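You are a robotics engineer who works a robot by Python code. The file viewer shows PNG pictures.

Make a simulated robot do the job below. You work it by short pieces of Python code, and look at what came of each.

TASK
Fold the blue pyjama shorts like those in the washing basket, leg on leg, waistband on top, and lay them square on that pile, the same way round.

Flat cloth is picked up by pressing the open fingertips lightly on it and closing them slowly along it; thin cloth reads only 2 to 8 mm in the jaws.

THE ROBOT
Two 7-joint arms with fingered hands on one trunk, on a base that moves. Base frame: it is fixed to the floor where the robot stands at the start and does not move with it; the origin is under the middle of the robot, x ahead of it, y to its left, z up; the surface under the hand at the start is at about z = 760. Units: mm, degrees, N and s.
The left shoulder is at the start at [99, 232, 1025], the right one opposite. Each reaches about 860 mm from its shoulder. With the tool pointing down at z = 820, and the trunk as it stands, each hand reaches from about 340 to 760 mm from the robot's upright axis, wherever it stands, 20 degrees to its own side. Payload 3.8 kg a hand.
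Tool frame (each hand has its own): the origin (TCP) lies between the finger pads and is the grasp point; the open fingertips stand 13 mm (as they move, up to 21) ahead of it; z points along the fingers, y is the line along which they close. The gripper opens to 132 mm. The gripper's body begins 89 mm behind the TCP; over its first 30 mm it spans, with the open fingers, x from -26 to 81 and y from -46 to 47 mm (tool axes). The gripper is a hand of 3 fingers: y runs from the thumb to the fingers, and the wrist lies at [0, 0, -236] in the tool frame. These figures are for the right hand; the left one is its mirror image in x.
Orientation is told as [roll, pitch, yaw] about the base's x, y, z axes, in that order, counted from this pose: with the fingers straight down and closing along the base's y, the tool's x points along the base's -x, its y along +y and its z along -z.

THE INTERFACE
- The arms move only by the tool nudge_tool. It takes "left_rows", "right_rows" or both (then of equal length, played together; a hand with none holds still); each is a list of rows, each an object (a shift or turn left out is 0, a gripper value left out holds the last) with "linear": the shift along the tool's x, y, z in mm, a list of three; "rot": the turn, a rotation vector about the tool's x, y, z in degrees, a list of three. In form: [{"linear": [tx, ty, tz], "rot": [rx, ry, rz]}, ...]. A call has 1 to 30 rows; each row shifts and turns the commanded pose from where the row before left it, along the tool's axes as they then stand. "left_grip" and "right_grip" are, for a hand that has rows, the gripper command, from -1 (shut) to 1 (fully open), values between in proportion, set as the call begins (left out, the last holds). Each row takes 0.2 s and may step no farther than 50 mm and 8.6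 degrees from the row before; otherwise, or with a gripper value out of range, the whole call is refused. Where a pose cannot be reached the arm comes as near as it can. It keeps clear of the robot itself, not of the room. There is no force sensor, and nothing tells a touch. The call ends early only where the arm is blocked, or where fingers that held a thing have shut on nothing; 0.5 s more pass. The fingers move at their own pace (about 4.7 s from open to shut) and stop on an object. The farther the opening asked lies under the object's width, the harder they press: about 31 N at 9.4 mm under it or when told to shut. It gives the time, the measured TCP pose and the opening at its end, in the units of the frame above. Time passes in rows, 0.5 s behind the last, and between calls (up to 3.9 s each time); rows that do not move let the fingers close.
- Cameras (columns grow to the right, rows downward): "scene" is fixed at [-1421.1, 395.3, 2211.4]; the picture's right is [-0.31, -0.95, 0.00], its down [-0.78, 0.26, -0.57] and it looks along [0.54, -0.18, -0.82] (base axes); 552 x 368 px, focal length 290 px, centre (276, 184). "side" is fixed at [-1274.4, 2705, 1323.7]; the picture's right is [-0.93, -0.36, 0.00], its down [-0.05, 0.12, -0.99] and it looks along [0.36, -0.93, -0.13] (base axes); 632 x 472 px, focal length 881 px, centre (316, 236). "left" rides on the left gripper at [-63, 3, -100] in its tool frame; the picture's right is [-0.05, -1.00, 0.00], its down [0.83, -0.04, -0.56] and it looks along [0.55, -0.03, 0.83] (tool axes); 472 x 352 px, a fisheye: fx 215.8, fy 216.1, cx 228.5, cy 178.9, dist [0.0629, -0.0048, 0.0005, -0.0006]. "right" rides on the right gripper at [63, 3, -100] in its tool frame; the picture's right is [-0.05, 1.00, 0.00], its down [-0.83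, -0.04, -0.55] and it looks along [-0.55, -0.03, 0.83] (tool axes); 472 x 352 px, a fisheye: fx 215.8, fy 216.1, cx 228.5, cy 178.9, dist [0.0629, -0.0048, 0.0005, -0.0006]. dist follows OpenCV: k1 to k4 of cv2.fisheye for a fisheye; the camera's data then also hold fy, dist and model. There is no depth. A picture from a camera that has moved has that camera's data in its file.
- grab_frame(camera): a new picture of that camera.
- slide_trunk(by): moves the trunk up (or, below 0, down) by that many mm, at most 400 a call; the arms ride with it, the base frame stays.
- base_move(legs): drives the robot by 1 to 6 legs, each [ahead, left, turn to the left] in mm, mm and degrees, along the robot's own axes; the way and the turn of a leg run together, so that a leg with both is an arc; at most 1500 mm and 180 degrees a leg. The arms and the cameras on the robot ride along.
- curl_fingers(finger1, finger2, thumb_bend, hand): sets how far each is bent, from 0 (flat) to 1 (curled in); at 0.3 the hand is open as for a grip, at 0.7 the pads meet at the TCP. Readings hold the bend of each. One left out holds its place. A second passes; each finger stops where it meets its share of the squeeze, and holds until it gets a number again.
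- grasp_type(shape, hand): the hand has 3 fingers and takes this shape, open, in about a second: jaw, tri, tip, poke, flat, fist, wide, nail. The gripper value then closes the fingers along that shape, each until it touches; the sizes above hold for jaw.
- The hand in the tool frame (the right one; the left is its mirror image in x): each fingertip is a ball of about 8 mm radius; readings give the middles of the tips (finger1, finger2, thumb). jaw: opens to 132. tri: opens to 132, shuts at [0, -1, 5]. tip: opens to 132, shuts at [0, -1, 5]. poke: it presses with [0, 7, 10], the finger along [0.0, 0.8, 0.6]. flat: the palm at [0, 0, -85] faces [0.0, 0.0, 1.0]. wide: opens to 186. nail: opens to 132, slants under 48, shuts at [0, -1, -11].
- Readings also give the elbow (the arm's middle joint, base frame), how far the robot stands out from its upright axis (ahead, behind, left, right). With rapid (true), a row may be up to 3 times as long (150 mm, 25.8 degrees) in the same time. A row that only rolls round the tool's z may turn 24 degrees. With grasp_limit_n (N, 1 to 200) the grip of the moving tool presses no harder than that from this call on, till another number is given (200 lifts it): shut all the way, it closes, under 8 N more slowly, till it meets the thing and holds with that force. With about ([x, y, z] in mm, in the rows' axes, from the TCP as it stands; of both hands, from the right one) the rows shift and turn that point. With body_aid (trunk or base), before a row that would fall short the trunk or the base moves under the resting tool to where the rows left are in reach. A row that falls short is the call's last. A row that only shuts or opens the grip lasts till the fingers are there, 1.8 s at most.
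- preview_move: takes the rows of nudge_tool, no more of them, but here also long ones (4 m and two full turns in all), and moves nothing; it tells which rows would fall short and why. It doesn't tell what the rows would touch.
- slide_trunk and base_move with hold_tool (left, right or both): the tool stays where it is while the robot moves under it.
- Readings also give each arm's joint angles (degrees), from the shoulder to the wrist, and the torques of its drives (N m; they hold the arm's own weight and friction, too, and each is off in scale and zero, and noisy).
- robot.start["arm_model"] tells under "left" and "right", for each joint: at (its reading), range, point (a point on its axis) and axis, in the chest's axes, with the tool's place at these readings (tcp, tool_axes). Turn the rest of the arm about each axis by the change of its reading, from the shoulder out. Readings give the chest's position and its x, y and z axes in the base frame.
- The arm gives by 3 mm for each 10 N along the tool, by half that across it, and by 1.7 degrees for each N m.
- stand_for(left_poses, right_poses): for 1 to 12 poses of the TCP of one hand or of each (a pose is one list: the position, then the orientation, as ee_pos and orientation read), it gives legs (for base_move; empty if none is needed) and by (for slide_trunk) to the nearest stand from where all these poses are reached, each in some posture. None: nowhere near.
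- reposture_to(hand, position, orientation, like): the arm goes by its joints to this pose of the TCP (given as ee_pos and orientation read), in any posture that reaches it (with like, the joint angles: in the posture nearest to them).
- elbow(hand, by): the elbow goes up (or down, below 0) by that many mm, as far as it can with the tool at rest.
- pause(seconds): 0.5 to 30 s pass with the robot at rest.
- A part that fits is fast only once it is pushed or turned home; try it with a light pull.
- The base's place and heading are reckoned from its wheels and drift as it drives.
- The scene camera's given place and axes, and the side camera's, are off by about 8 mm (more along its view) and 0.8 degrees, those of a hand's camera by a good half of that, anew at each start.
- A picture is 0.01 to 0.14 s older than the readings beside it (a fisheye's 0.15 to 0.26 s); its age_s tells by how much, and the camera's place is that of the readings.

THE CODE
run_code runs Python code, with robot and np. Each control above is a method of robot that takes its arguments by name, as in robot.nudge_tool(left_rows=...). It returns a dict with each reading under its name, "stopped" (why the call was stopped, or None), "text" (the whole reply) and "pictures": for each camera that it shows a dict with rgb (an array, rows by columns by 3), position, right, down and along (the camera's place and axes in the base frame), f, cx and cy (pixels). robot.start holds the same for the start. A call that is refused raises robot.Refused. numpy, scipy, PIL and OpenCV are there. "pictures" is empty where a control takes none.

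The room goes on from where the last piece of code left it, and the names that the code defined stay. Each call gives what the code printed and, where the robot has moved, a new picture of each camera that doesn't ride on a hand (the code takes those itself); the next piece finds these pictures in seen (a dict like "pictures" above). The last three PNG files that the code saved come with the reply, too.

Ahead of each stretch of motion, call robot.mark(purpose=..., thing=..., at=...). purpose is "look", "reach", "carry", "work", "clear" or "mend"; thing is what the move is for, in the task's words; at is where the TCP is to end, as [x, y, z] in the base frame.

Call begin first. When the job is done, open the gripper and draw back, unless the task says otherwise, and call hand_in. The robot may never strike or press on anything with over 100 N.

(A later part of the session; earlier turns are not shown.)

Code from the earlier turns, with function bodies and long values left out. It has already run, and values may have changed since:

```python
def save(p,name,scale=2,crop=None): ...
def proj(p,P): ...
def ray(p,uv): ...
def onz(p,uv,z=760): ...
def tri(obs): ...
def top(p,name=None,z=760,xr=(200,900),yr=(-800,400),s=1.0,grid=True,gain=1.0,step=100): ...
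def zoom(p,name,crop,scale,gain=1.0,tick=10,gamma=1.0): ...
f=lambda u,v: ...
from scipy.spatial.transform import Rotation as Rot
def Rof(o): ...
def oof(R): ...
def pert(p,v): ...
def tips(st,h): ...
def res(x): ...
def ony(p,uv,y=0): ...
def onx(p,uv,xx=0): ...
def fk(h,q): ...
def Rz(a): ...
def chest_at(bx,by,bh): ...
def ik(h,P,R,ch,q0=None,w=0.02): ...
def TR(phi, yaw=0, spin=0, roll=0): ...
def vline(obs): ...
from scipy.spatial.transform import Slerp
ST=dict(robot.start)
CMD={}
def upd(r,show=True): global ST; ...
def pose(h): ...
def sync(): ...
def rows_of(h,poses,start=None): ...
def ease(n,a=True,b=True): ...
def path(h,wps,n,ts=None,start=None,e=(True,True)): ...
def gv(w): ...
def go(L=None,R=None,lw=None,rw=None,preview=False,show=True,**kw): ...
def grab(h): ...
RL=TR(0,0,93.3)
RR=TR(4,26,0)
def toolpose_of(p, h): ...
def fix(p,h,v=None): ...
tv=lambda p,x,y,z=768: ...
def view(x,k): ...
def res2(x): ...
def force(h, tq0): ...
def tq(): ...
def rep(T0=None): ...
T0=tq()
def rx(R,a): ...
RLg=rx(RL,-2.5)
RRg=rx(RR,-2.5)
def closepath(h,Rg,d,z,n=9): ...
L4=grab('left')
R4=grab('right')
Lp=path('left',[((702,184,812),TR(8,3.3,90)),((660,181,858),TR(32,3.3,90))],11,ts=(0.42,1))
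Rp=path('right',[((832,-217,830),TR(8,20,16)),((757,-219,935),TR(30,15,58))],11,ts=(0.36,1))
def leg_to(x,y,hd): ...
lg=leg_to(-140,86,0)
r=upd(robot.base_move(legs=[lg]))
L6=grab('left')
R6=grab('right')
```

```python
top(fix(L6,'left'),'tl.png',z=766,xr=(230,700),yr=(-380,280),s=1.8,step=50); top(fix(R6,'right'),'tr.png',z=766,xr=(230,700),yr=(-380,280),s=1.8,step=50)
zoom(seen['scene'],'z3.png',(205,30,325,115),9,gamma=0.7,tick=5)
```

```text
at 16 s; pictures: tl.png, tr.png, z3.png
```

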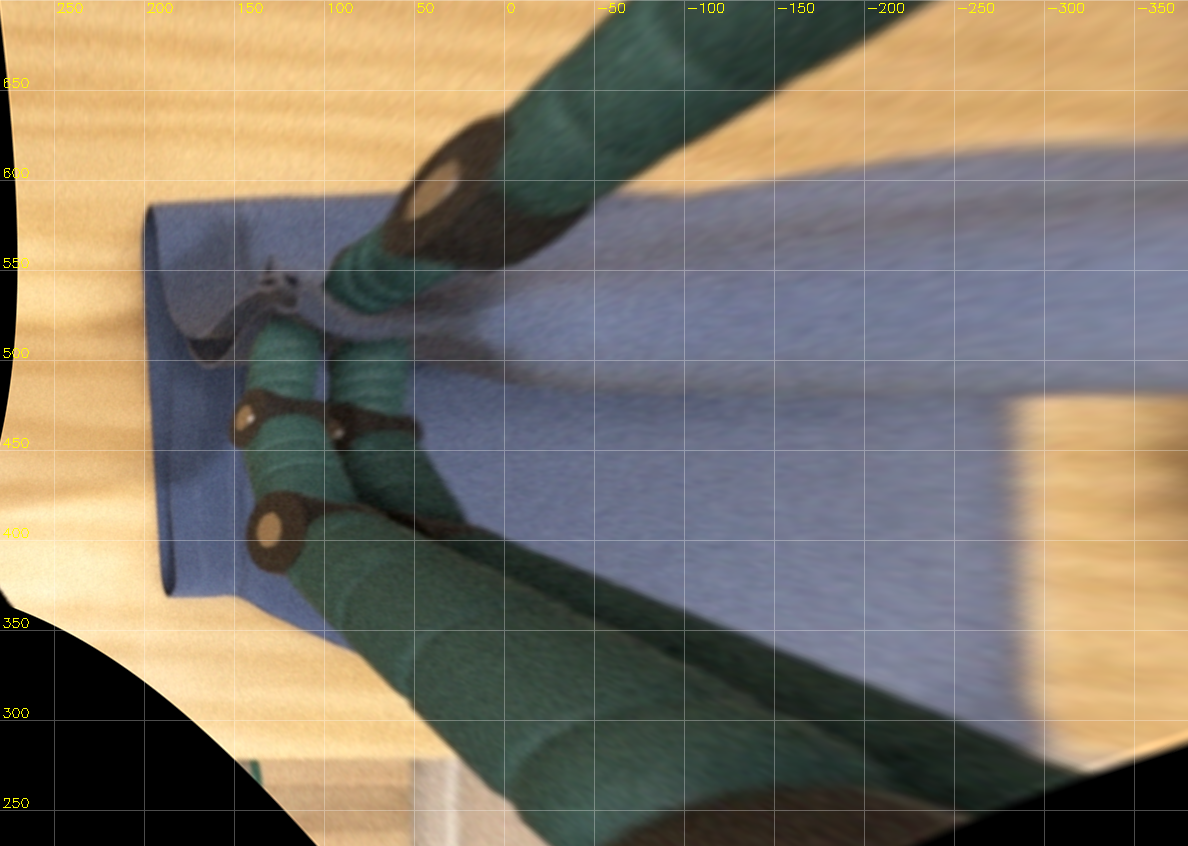

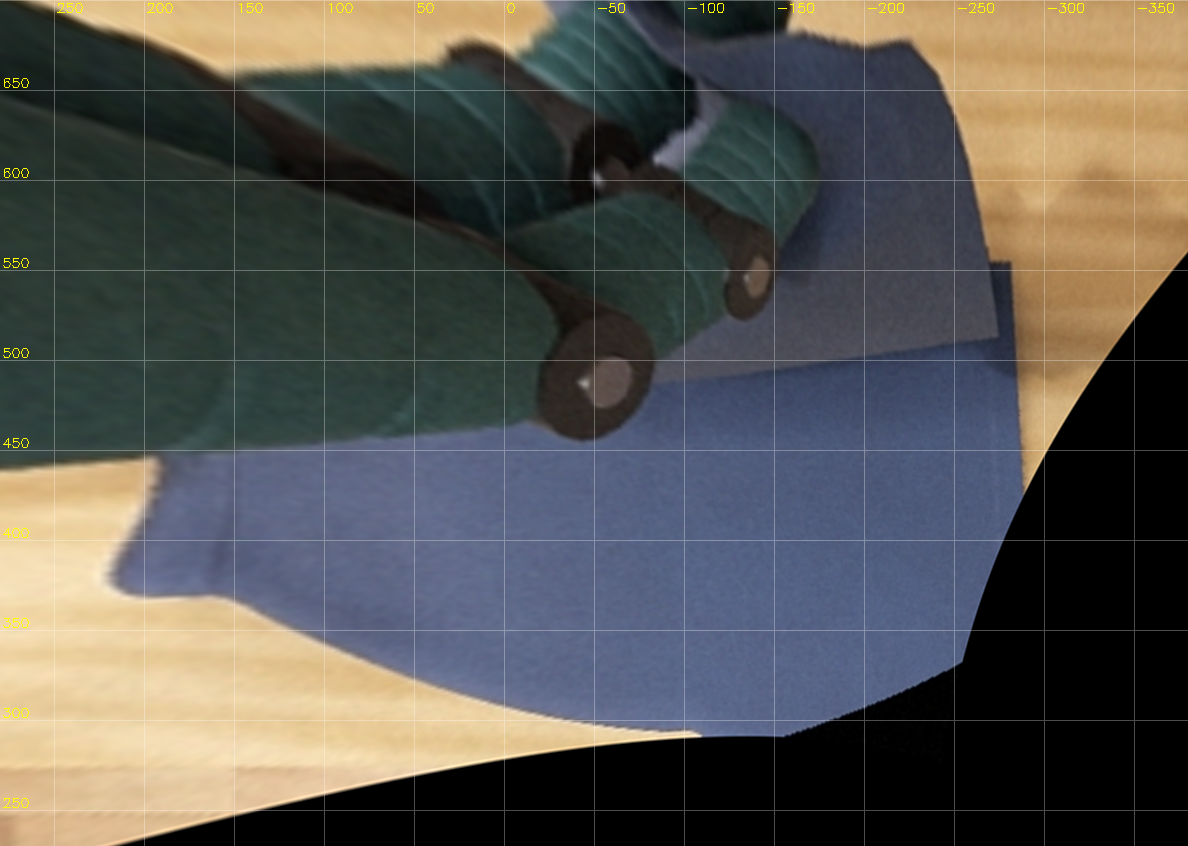

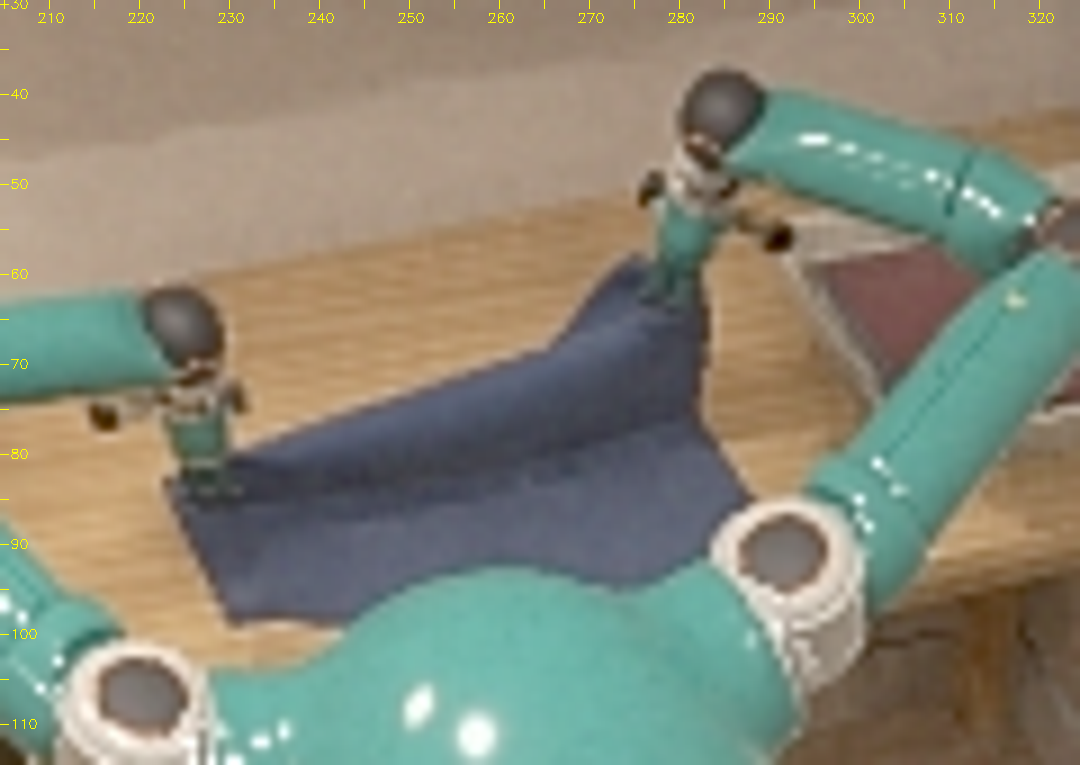

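```python
Lp=path('left',[((452,170,850),TR(38,-4,90)),((433,169,824),TR(43,1,90)),((425,168,798),TR(46,3.3,90))],16,ts=(0.4,0.72,1))
Rp=path('right',[((410,-240,922),TR(34,28,72)),((356,-241,860),TR(38,48,84)),((332,-241,798),TR(42,62,90))],16,ts=(0.36,0.7,1))
r=go(Lp,Rp,preview=True)
if 'every row is in reach' in r['text']:
    r=go(Lp,Rp)
    L7=grab('left'); R7=grab('right'); save(L7,'l.png',2); save(R7,'r.png',2)
    zoom(grab('side'),'z2.png',(60,170,280,320),5,gamma=0.8)
```

```text
left_rows max 9.2 1.8
right_rows max 22.3 8.4
every row is in reach
left fingertips at the last pose, as now bent (base frame): [[422.0, 180.0, 791.0], [423.0, 156.0, 791.0], [434.0, 169.0, 803.0]]
right fingertips at the last pose, as now bent (base frame): [[341.0, -249.0, 789.0], [320.0, -236.0, 789.0], [336.0, -232.0, 801.0]]
t 19.7 stopped None
  left [424.4, 168.0, 798.4] [-46.2, -0.2, 93.1] w 2.6 q [130.2, 54.1, -104.0, 125.1, -136.5, 79.0, 114.9] tq [15.09, 2.46, 5.92, -0.64, -0.66, 0.75, 0.11]
  right [330.7, -240.7, 798.3] [-41.9, 0.0, 152.0] w 0.0 q [119.0, 115.3, -107.5, 116.9, -43.5, 38.5, -64.3] tq [4.1, 1.73, 5.2, -0.59, -0.06, -0.33, -0.01]
  base [-142.9, 84.6, -0.2] chest [-87.1, 81.2, 1013.2]
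at 20 s; pictures: scene, side, l.png, r.png, z2.png
```

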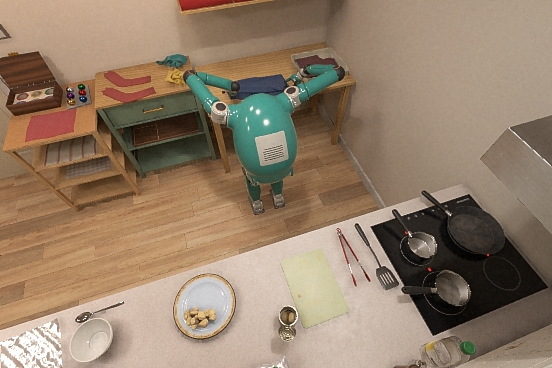

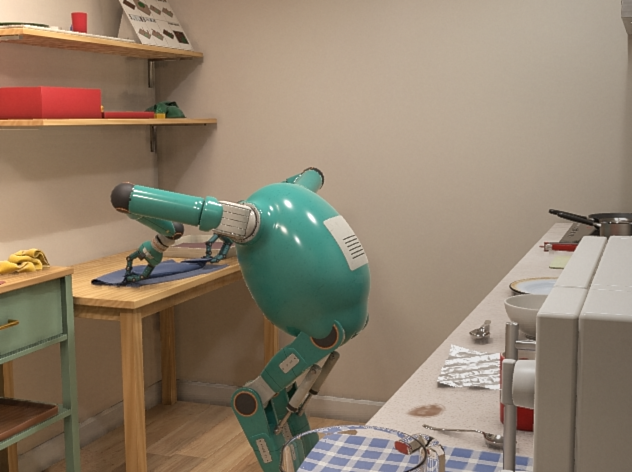

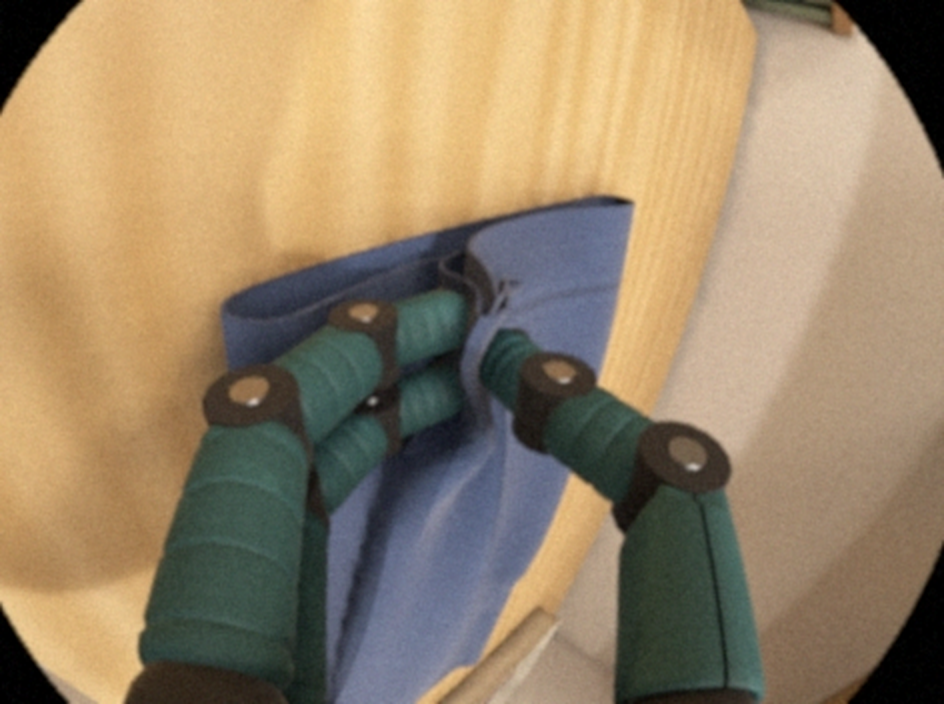

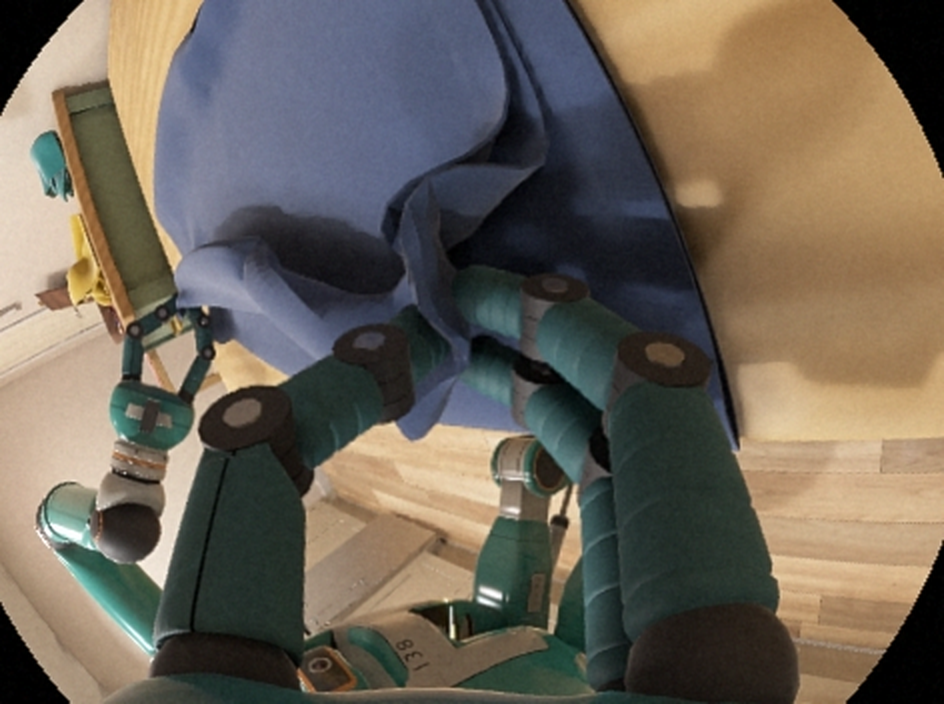

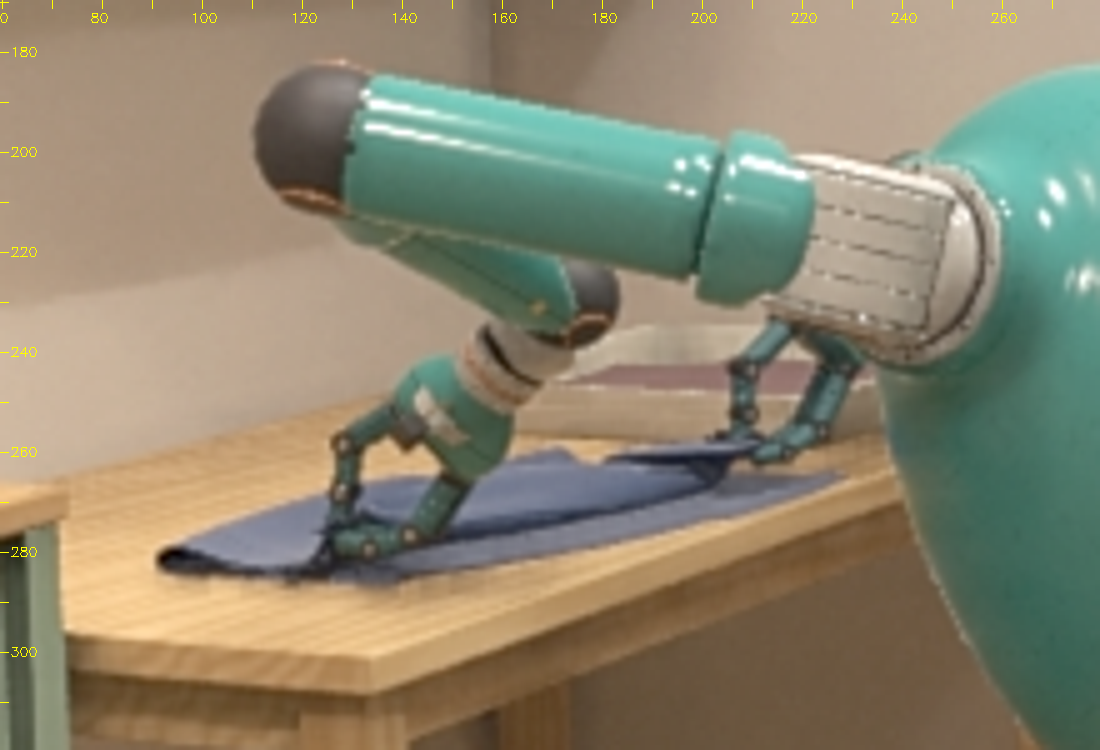

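```python
top(fix(L7,'left'),'tl.png',z=772,xr=(230,650),yr=(-380,280),s=1.8,step=50); top(fix(R7,'right'),'tr.png',z=770,xr=(230,650),yr=(-380,280),s=1.8,step=50)
zoom(seen['scene'],'z3.png',(205,50,325,115),10,gamma=0.7,tick=5)
```

```text
at 20 s; pictures: tl.png, tr.png, z3.png
```

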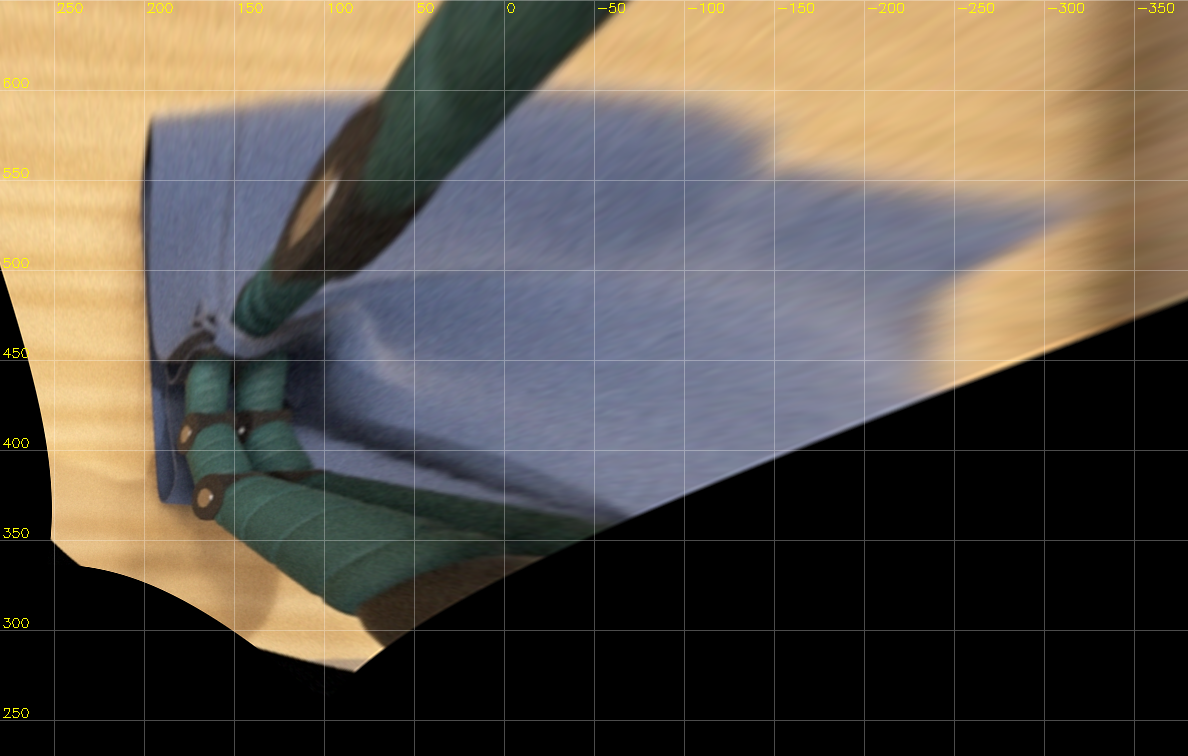

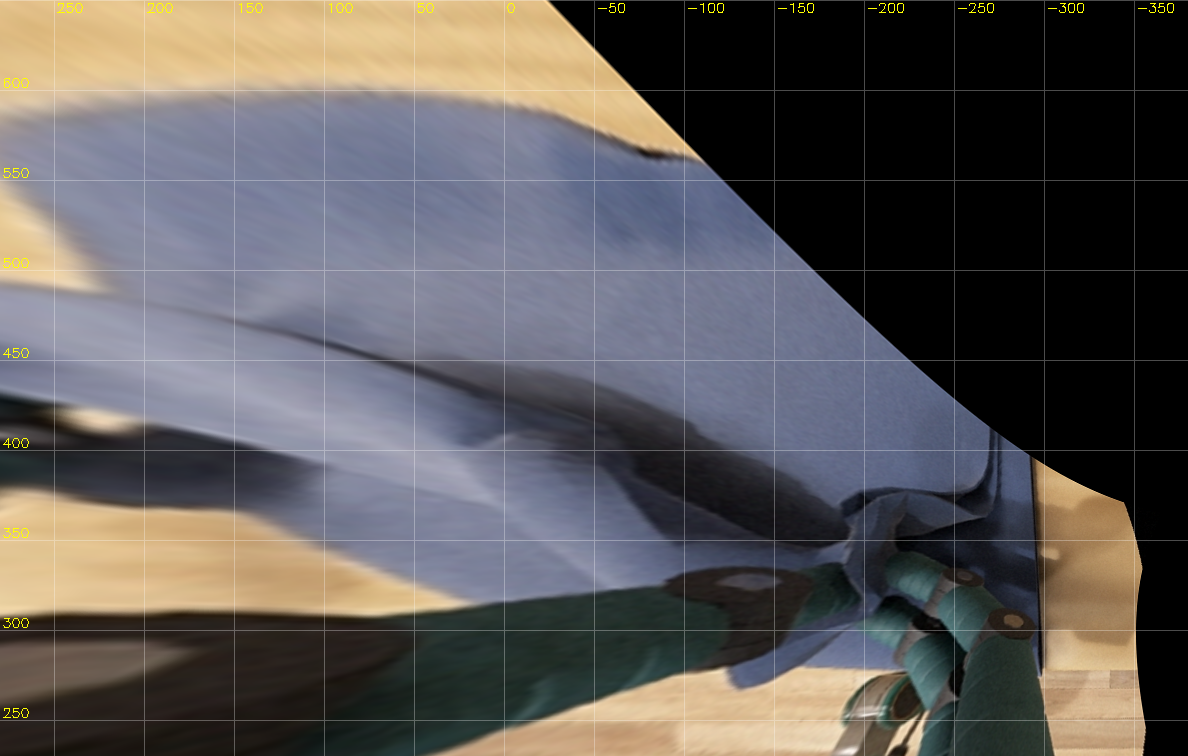

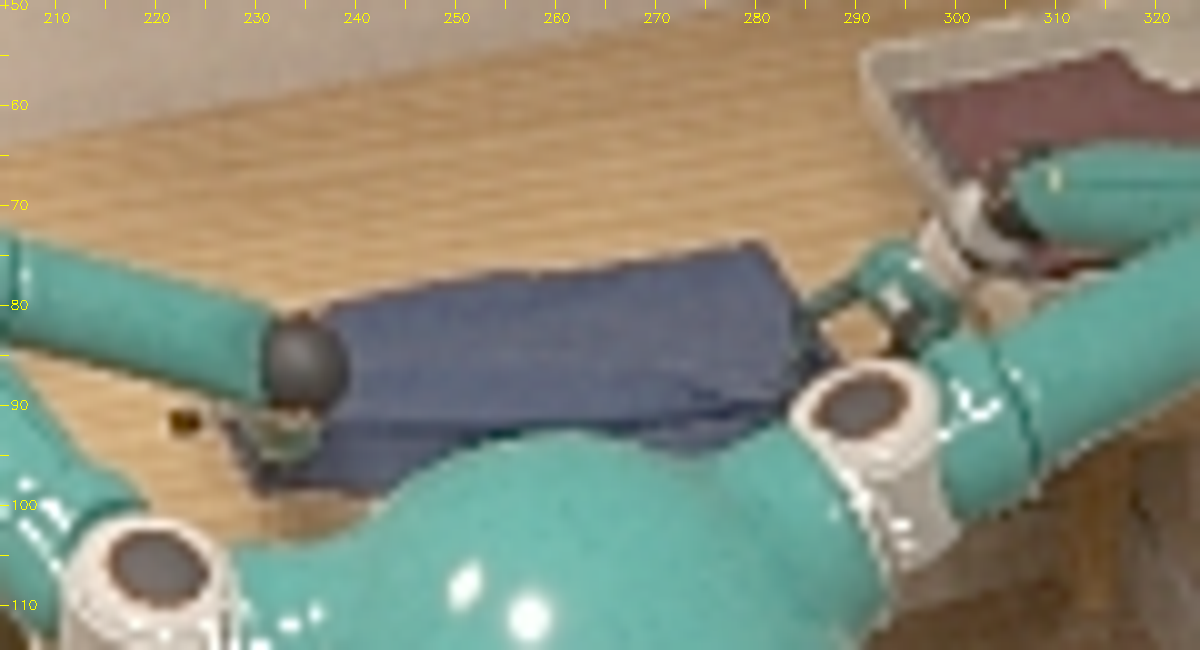

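```python
RLr=CMD['left'][1]; RRr=CMD['right'][1]
r=go(path('left',[((412,168,797),RLr)],3),path('right',[((324,-252,797),RRr)],3))
robot.mark(purpose='clear',thing='blue pyjama shorts',at=[325,163,850])
def relpath(h,w,back,up,n1=5,n2=6):
    p,R=CMD[h]; out=[]
    for i in range(1,n1+1): out.append((p-R[:,1]*(w/2)*i/n1*0.8,R))
    d=-R[:,2].copy(); d[2]=0; d/=np.linalg.norm(d); q=out[-1][0]
    out+=path(h,[(q+d*back*0.6+[0,0,up*0.25],R),(q+d*back+[0,0,up],R)],n2,ts=(0.5,1),start=(q,R))
    return out
Lp=relpath('left',30,85,45); Rp=relpath('right',30,80,45)
r=go(Lp,Rp,preview=True)
if 'every row is in reach' in r['text']:
    r=go(Lp,Rp,lw=46,rw=46)
    L8=grab('left'); R8=grab('right'); save(L8,'l.png',2); save(R8,'r.png',2)
    zoom(grab('side'),'z2.png',(60,170,280,320),5,gamma=0.8)
```

```text
t 21.1 stopped None
  left [411.1, 168.0, 797.5] [-46.1, -0.2, 93.1] w 2.6 q [130.7, 53.8, -104.6, 127.5, -136.7, 80.5, 117.1] tq [15.81, 2.83, 5.74, -0.88, -0.33, 0.9, 0.12]
  right [323.6, -251.0, 797.7] [-42.0, 0.0, 152.0] w 0.0 q [125.1, 117.3, -113.9, 116.5, -43.8, 40.1, -65.9] tq [3.17, 0.88, 5.05, -0.92, -0.09, -0.32, 0.0]
  base [-142.9, 84.6, -0.2] chest [-87.0, 81.4, 1013.1]
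left_rows max 20.7 0.0
right_rows max 19.7 0.0
every row is in reach
left fingertips at the last pose, as now bent (base frame): [[332.0, 176.0, 843.0], [334.0, 152.0, 843.0], [345.0, 165.0, 856.0]]
right fingertips at the last pose, as now bent (base frame): [[300.0, -322.0, 843.0], [279.0, -310.0, 841.0], [294.0, -307.0, 853.0]]
t 24.4 stopped None
  left [334.5, 163.5, 850.8] [-46.1, -0.2, 93.2] w 47.3 q [137.0, 53.8, -98.2, 141.5, -126.3, 91.9, 124.4] tq [13.18, 1.39, 5.76, -1.12, -0.49, 0.47, 0.02]
  right [289.5, -314.7, 850.5] [-42.0, 0.1, 152.1] w 46.4 q [125.7, 128.4, -106.5, 112.3, -41.2, 56.9, -70.5] tq [1.3, -1.34, 5.3, -0.67, 0.25, -0.37, -0.04]
  base [-142.9, 84.7, -0.2] chest [-87.2, 81.3, 1013.5]
at 24 s; pictures: scene, side, l.png, r.png, z2.png
```

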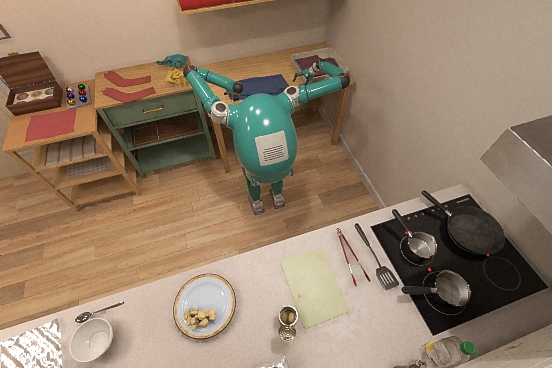

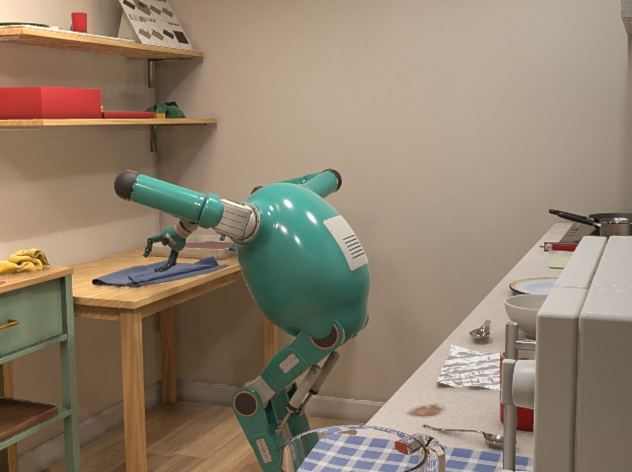

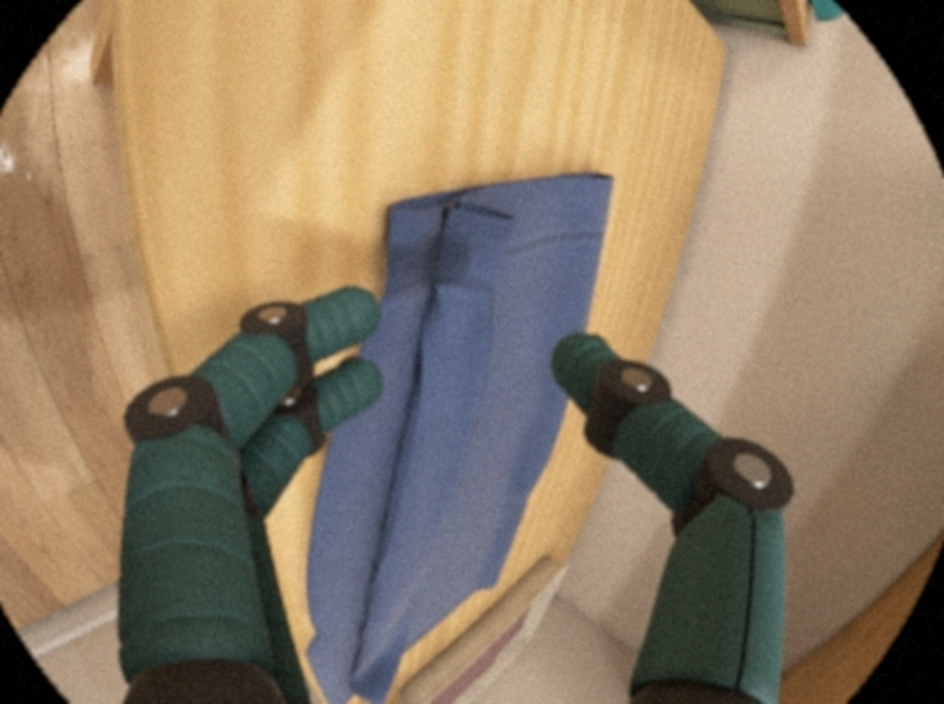

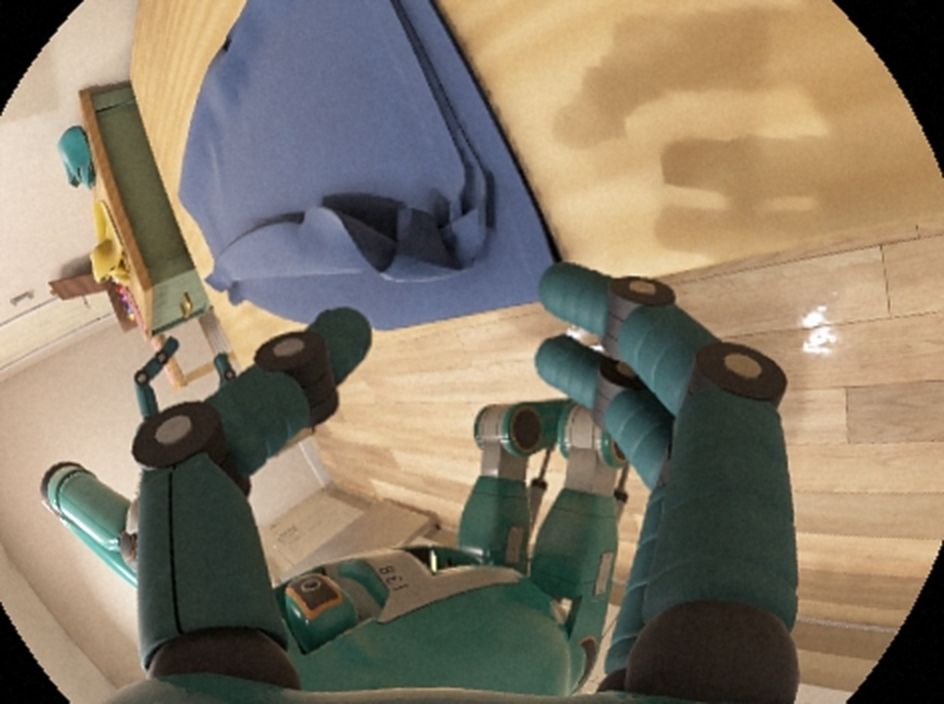

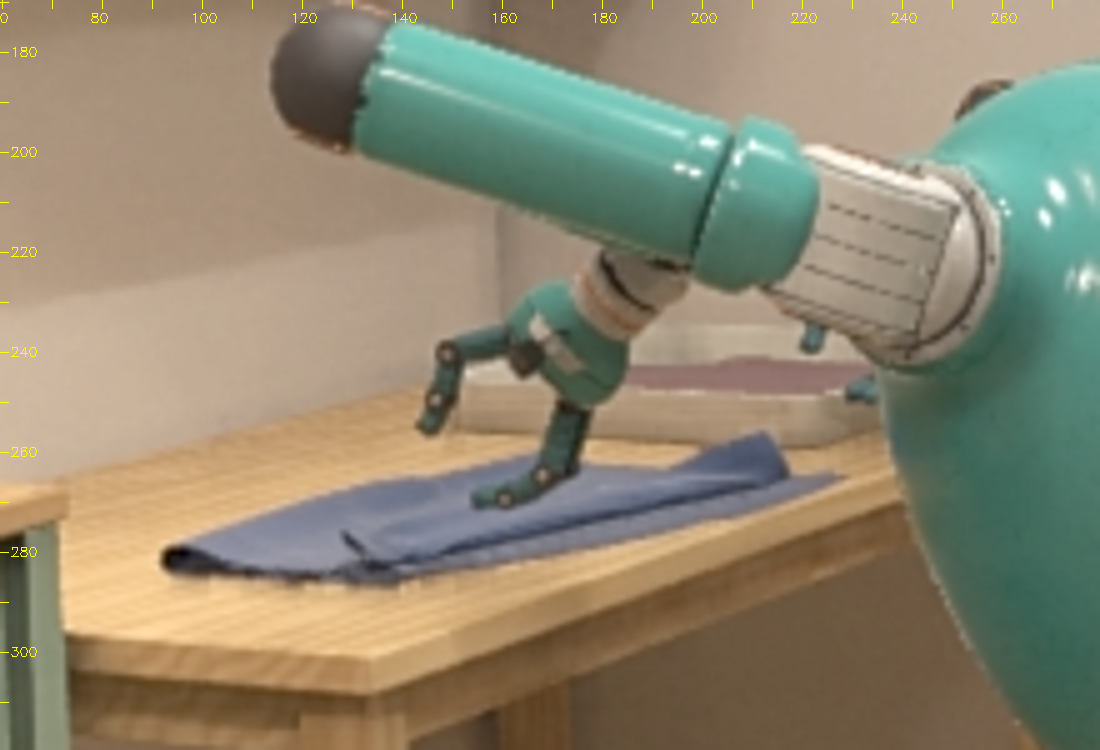

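```python
top(fix(L8,'left'),'tl.png',z=775,xr=(230,650),yr=(-380,280),s=1.8,step=50); top(fix(R8,'right'),'tr.png',z=775,xr=(230,650),yr=(-380,280),s=1.8,step=50)
zoom(R8,'z1.png',(80,0,300,180),6,gamma=0.7)
```

```text
at 24 s; pictures: tl.png, tr.png, z1.png
```

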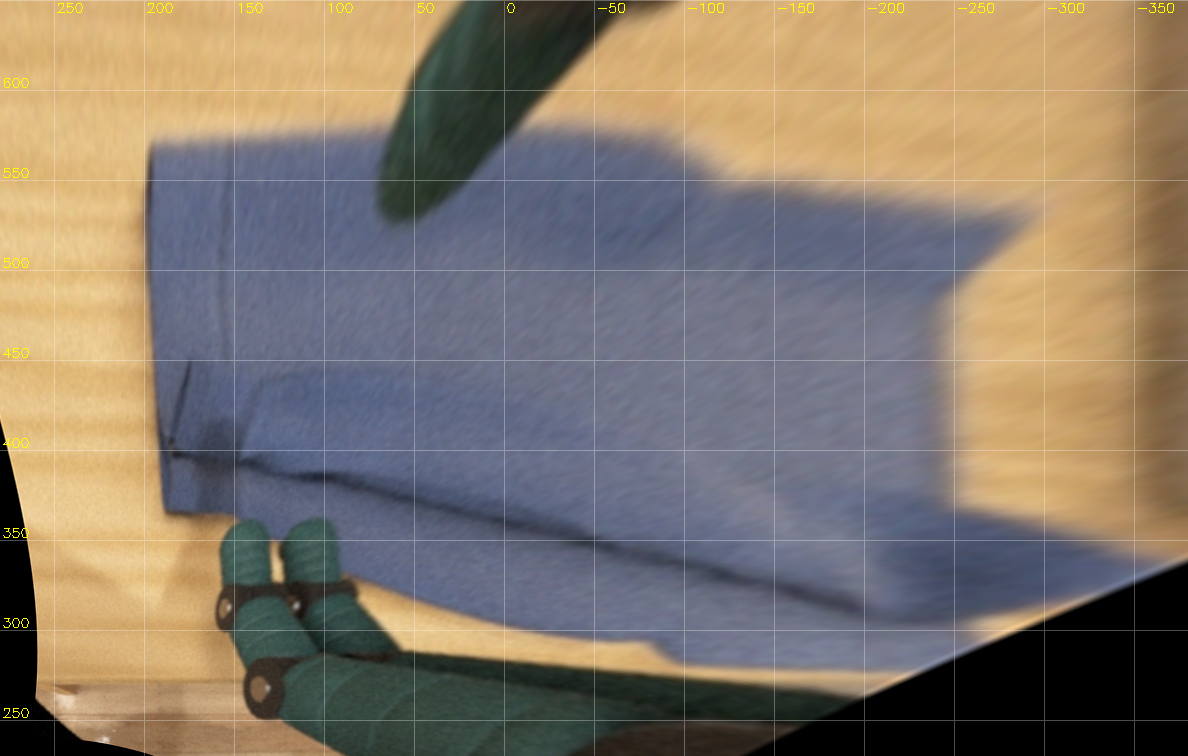

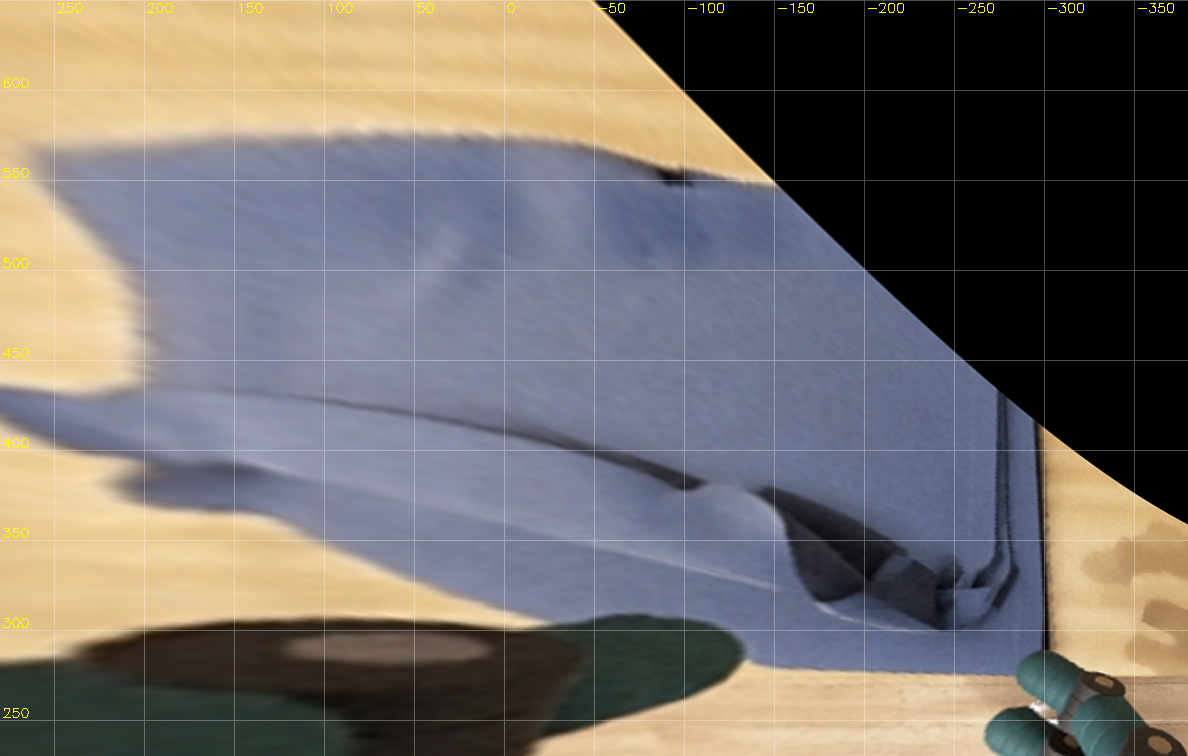

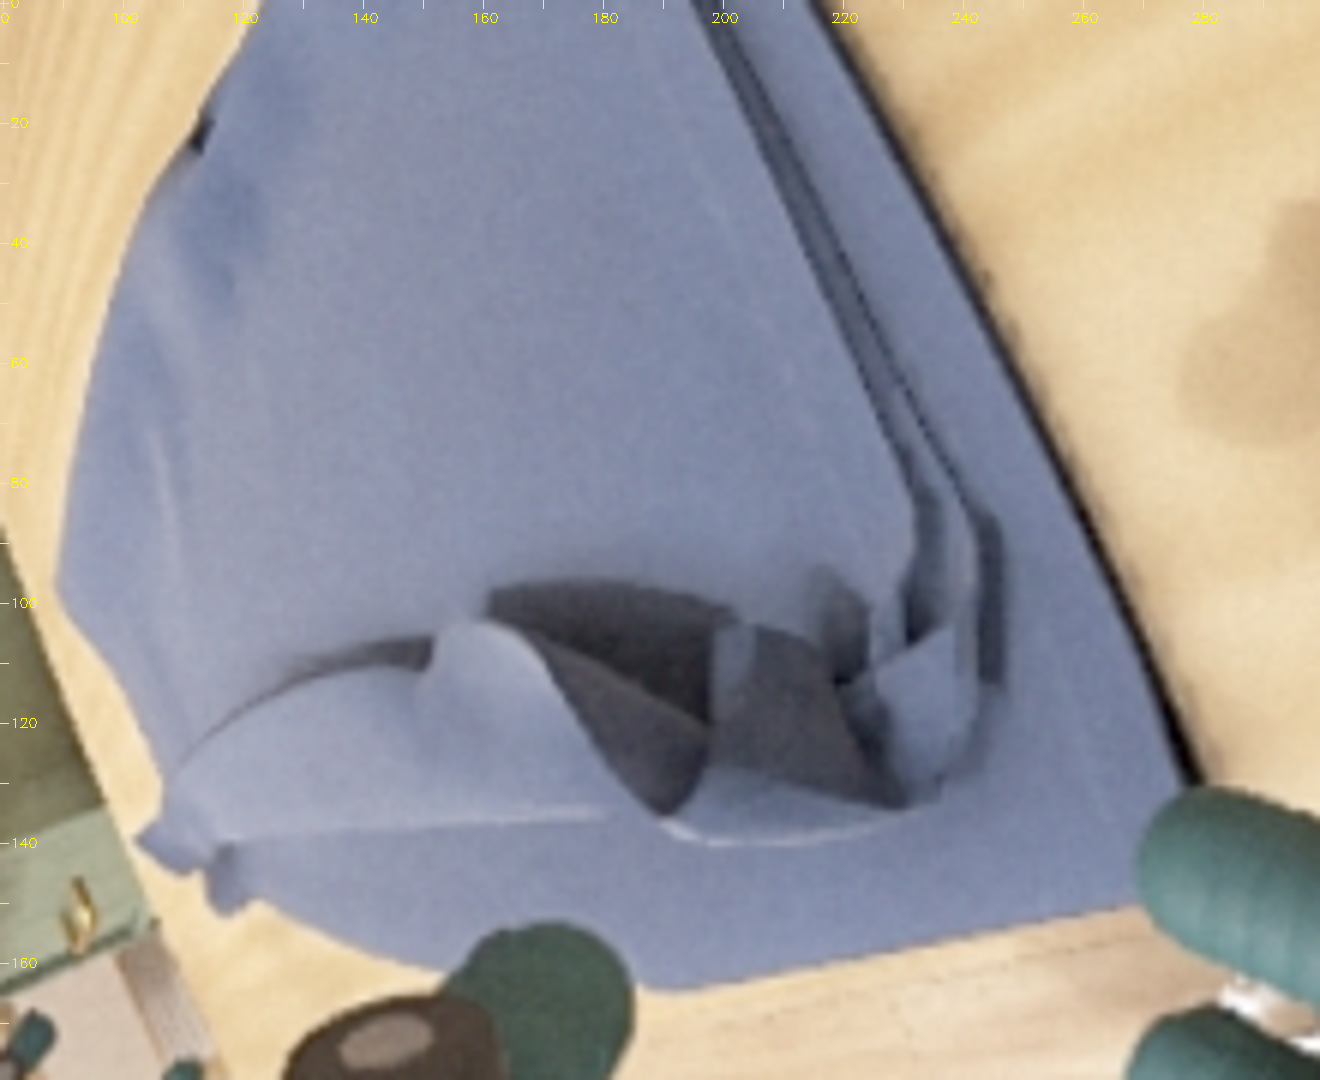

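```python
zoom(L8,'z2.png',(130,70,330,352),4,gamma=0.8)
zoom(grab('scene'),'z3.png',(205,50,325,115),10,gamma=0.7,tick=5)
```

```text
at 24 s; pictures: z2.png, z3.png
```

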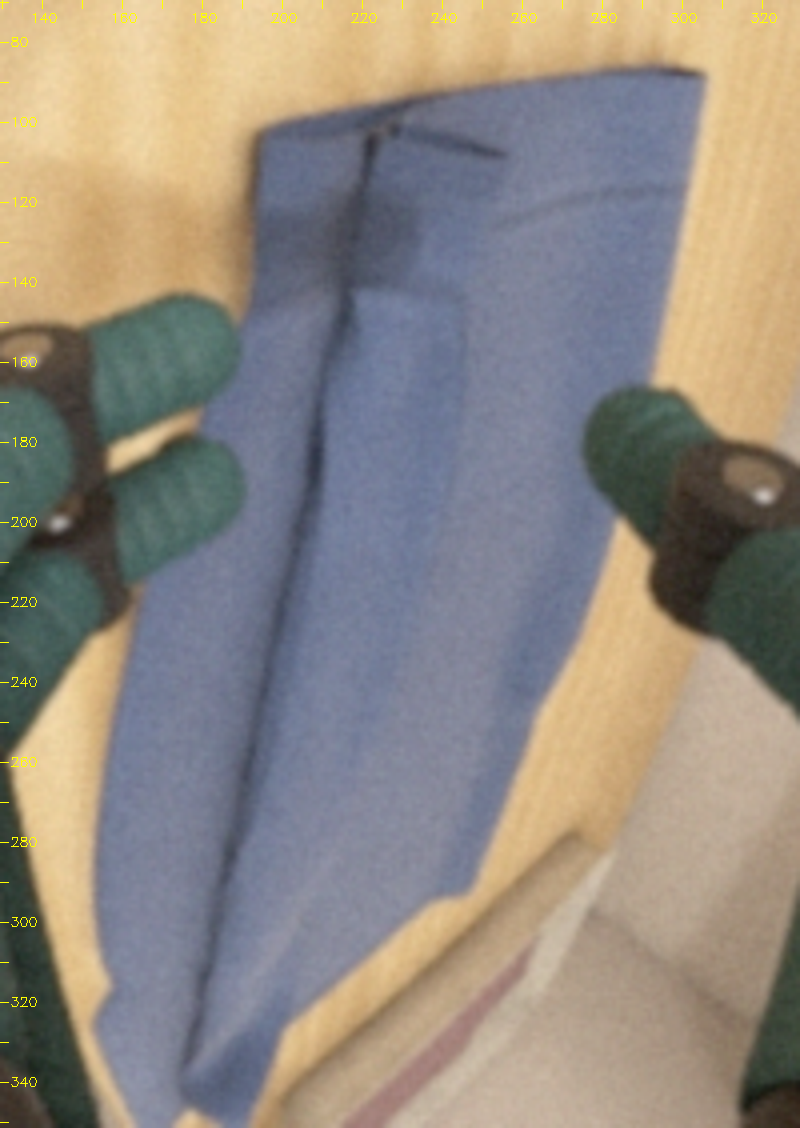

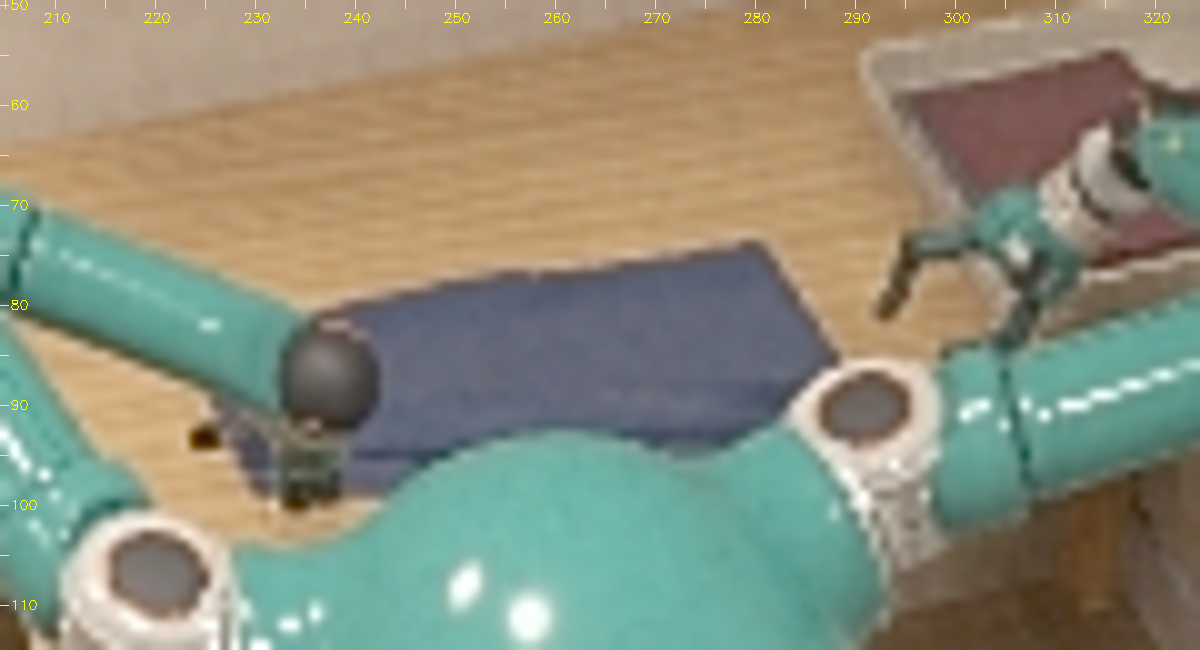

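```python
TH=np.array([0,-43.5,4.5])
def byth(P,R): return (np.array(P,float)-R@TH,R)
RLs=TR(-12,10,90); RRs=TR(-12,22,90)
def mid(Ra,Rb,t): return Slerp([0,1],Rot.from_matrix([Ra,Rb]))(t).as_matrix()
l1=byth((456,135,800),RLs); r1=byth((395,-180,802),RRs)
Lp=path('left',[((395,140,862),mid(CMD['left'][1],RLs,0.68)),l1],12,ts=(0.6,1))
Rp=path('right',[((338,-215,868),mid(CMD['right'][1],RRs,0.68)),r1],12,ts=(0.6,1))
r=go(Lp,Rp,preview=True)
if 'every row is in reach' in r['text']:
    robot.mark(purpose='mend',thing='blue pyjama shorts (turned-back side seam)',at=[float(v) for v in r1[0]])
    r=go(Lp,Rp,lw=70,rw=70); T0=tq(); rep()
    L9=grab('left'); R9=grab('right'); save(L9,'l.png',2); save(R9,'r.png',2)
    zoom(grab('side'),'z2.png',(60,170,280,320),5,gamma=0.8)
```

```text
left_rows max 13.7 7.3
right_rows max 20.1 8.2
every row is in reach
left fingertips at the last pose, as now bent (base frame): [[381.0, 134.0, 815.0], [386.0, 111.0, 815.0], [445.0, 133.0, 803.0]]
right fingertips at the last pose, as now bent (base frame): [[331.0, -218.0, 817.0], [322.0, -196.0, 818.0], [384.0, -184.0, 806.0]]
t 27.5 stopped None
  left [414.3, 127.0, 813.4] [12.0, 0.0, 100.1] w 68.7 q [127.2, 42.3, -88.4, 72.6, -66.5, 88.6, 65.8] tq [19.65, 4.11, 6.34, -1.2, 0.17, 0.14, 0.0]
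  right [355.7, -194.8, 815.7] [12.0, 0.1, 111.8] w 69.6 q [125.4, 78.2, -92.9, 100.8, -72.5, 90.6, 25.8] tq [12.18, 2.4, 5.27, -0.79, -0.16, -0.03, -0.05]
  base [-142.9, 84.6, -0.2] chest [-87.1, 81.3, 1013.3]
left err [-0.72 -0.77 -0.05] F None tips [[-12.7, 43.4, 4.5], [11.7, 41.1, 5.0], [0.0, -44.5, 4.7]] [0.49, 0.49, 0.49] w 68.7
right err [-0.72  0.79  0.25] F None tips [[12.0, 42.9, 6.0], [-11.9, 42.6, 3.7], [-0.3, -44.9, 4.7]] [0.49, 0.49, 0.49] w 69.6
at 28 s; pictures: scene, side, l.png, r.png, z2.png
```

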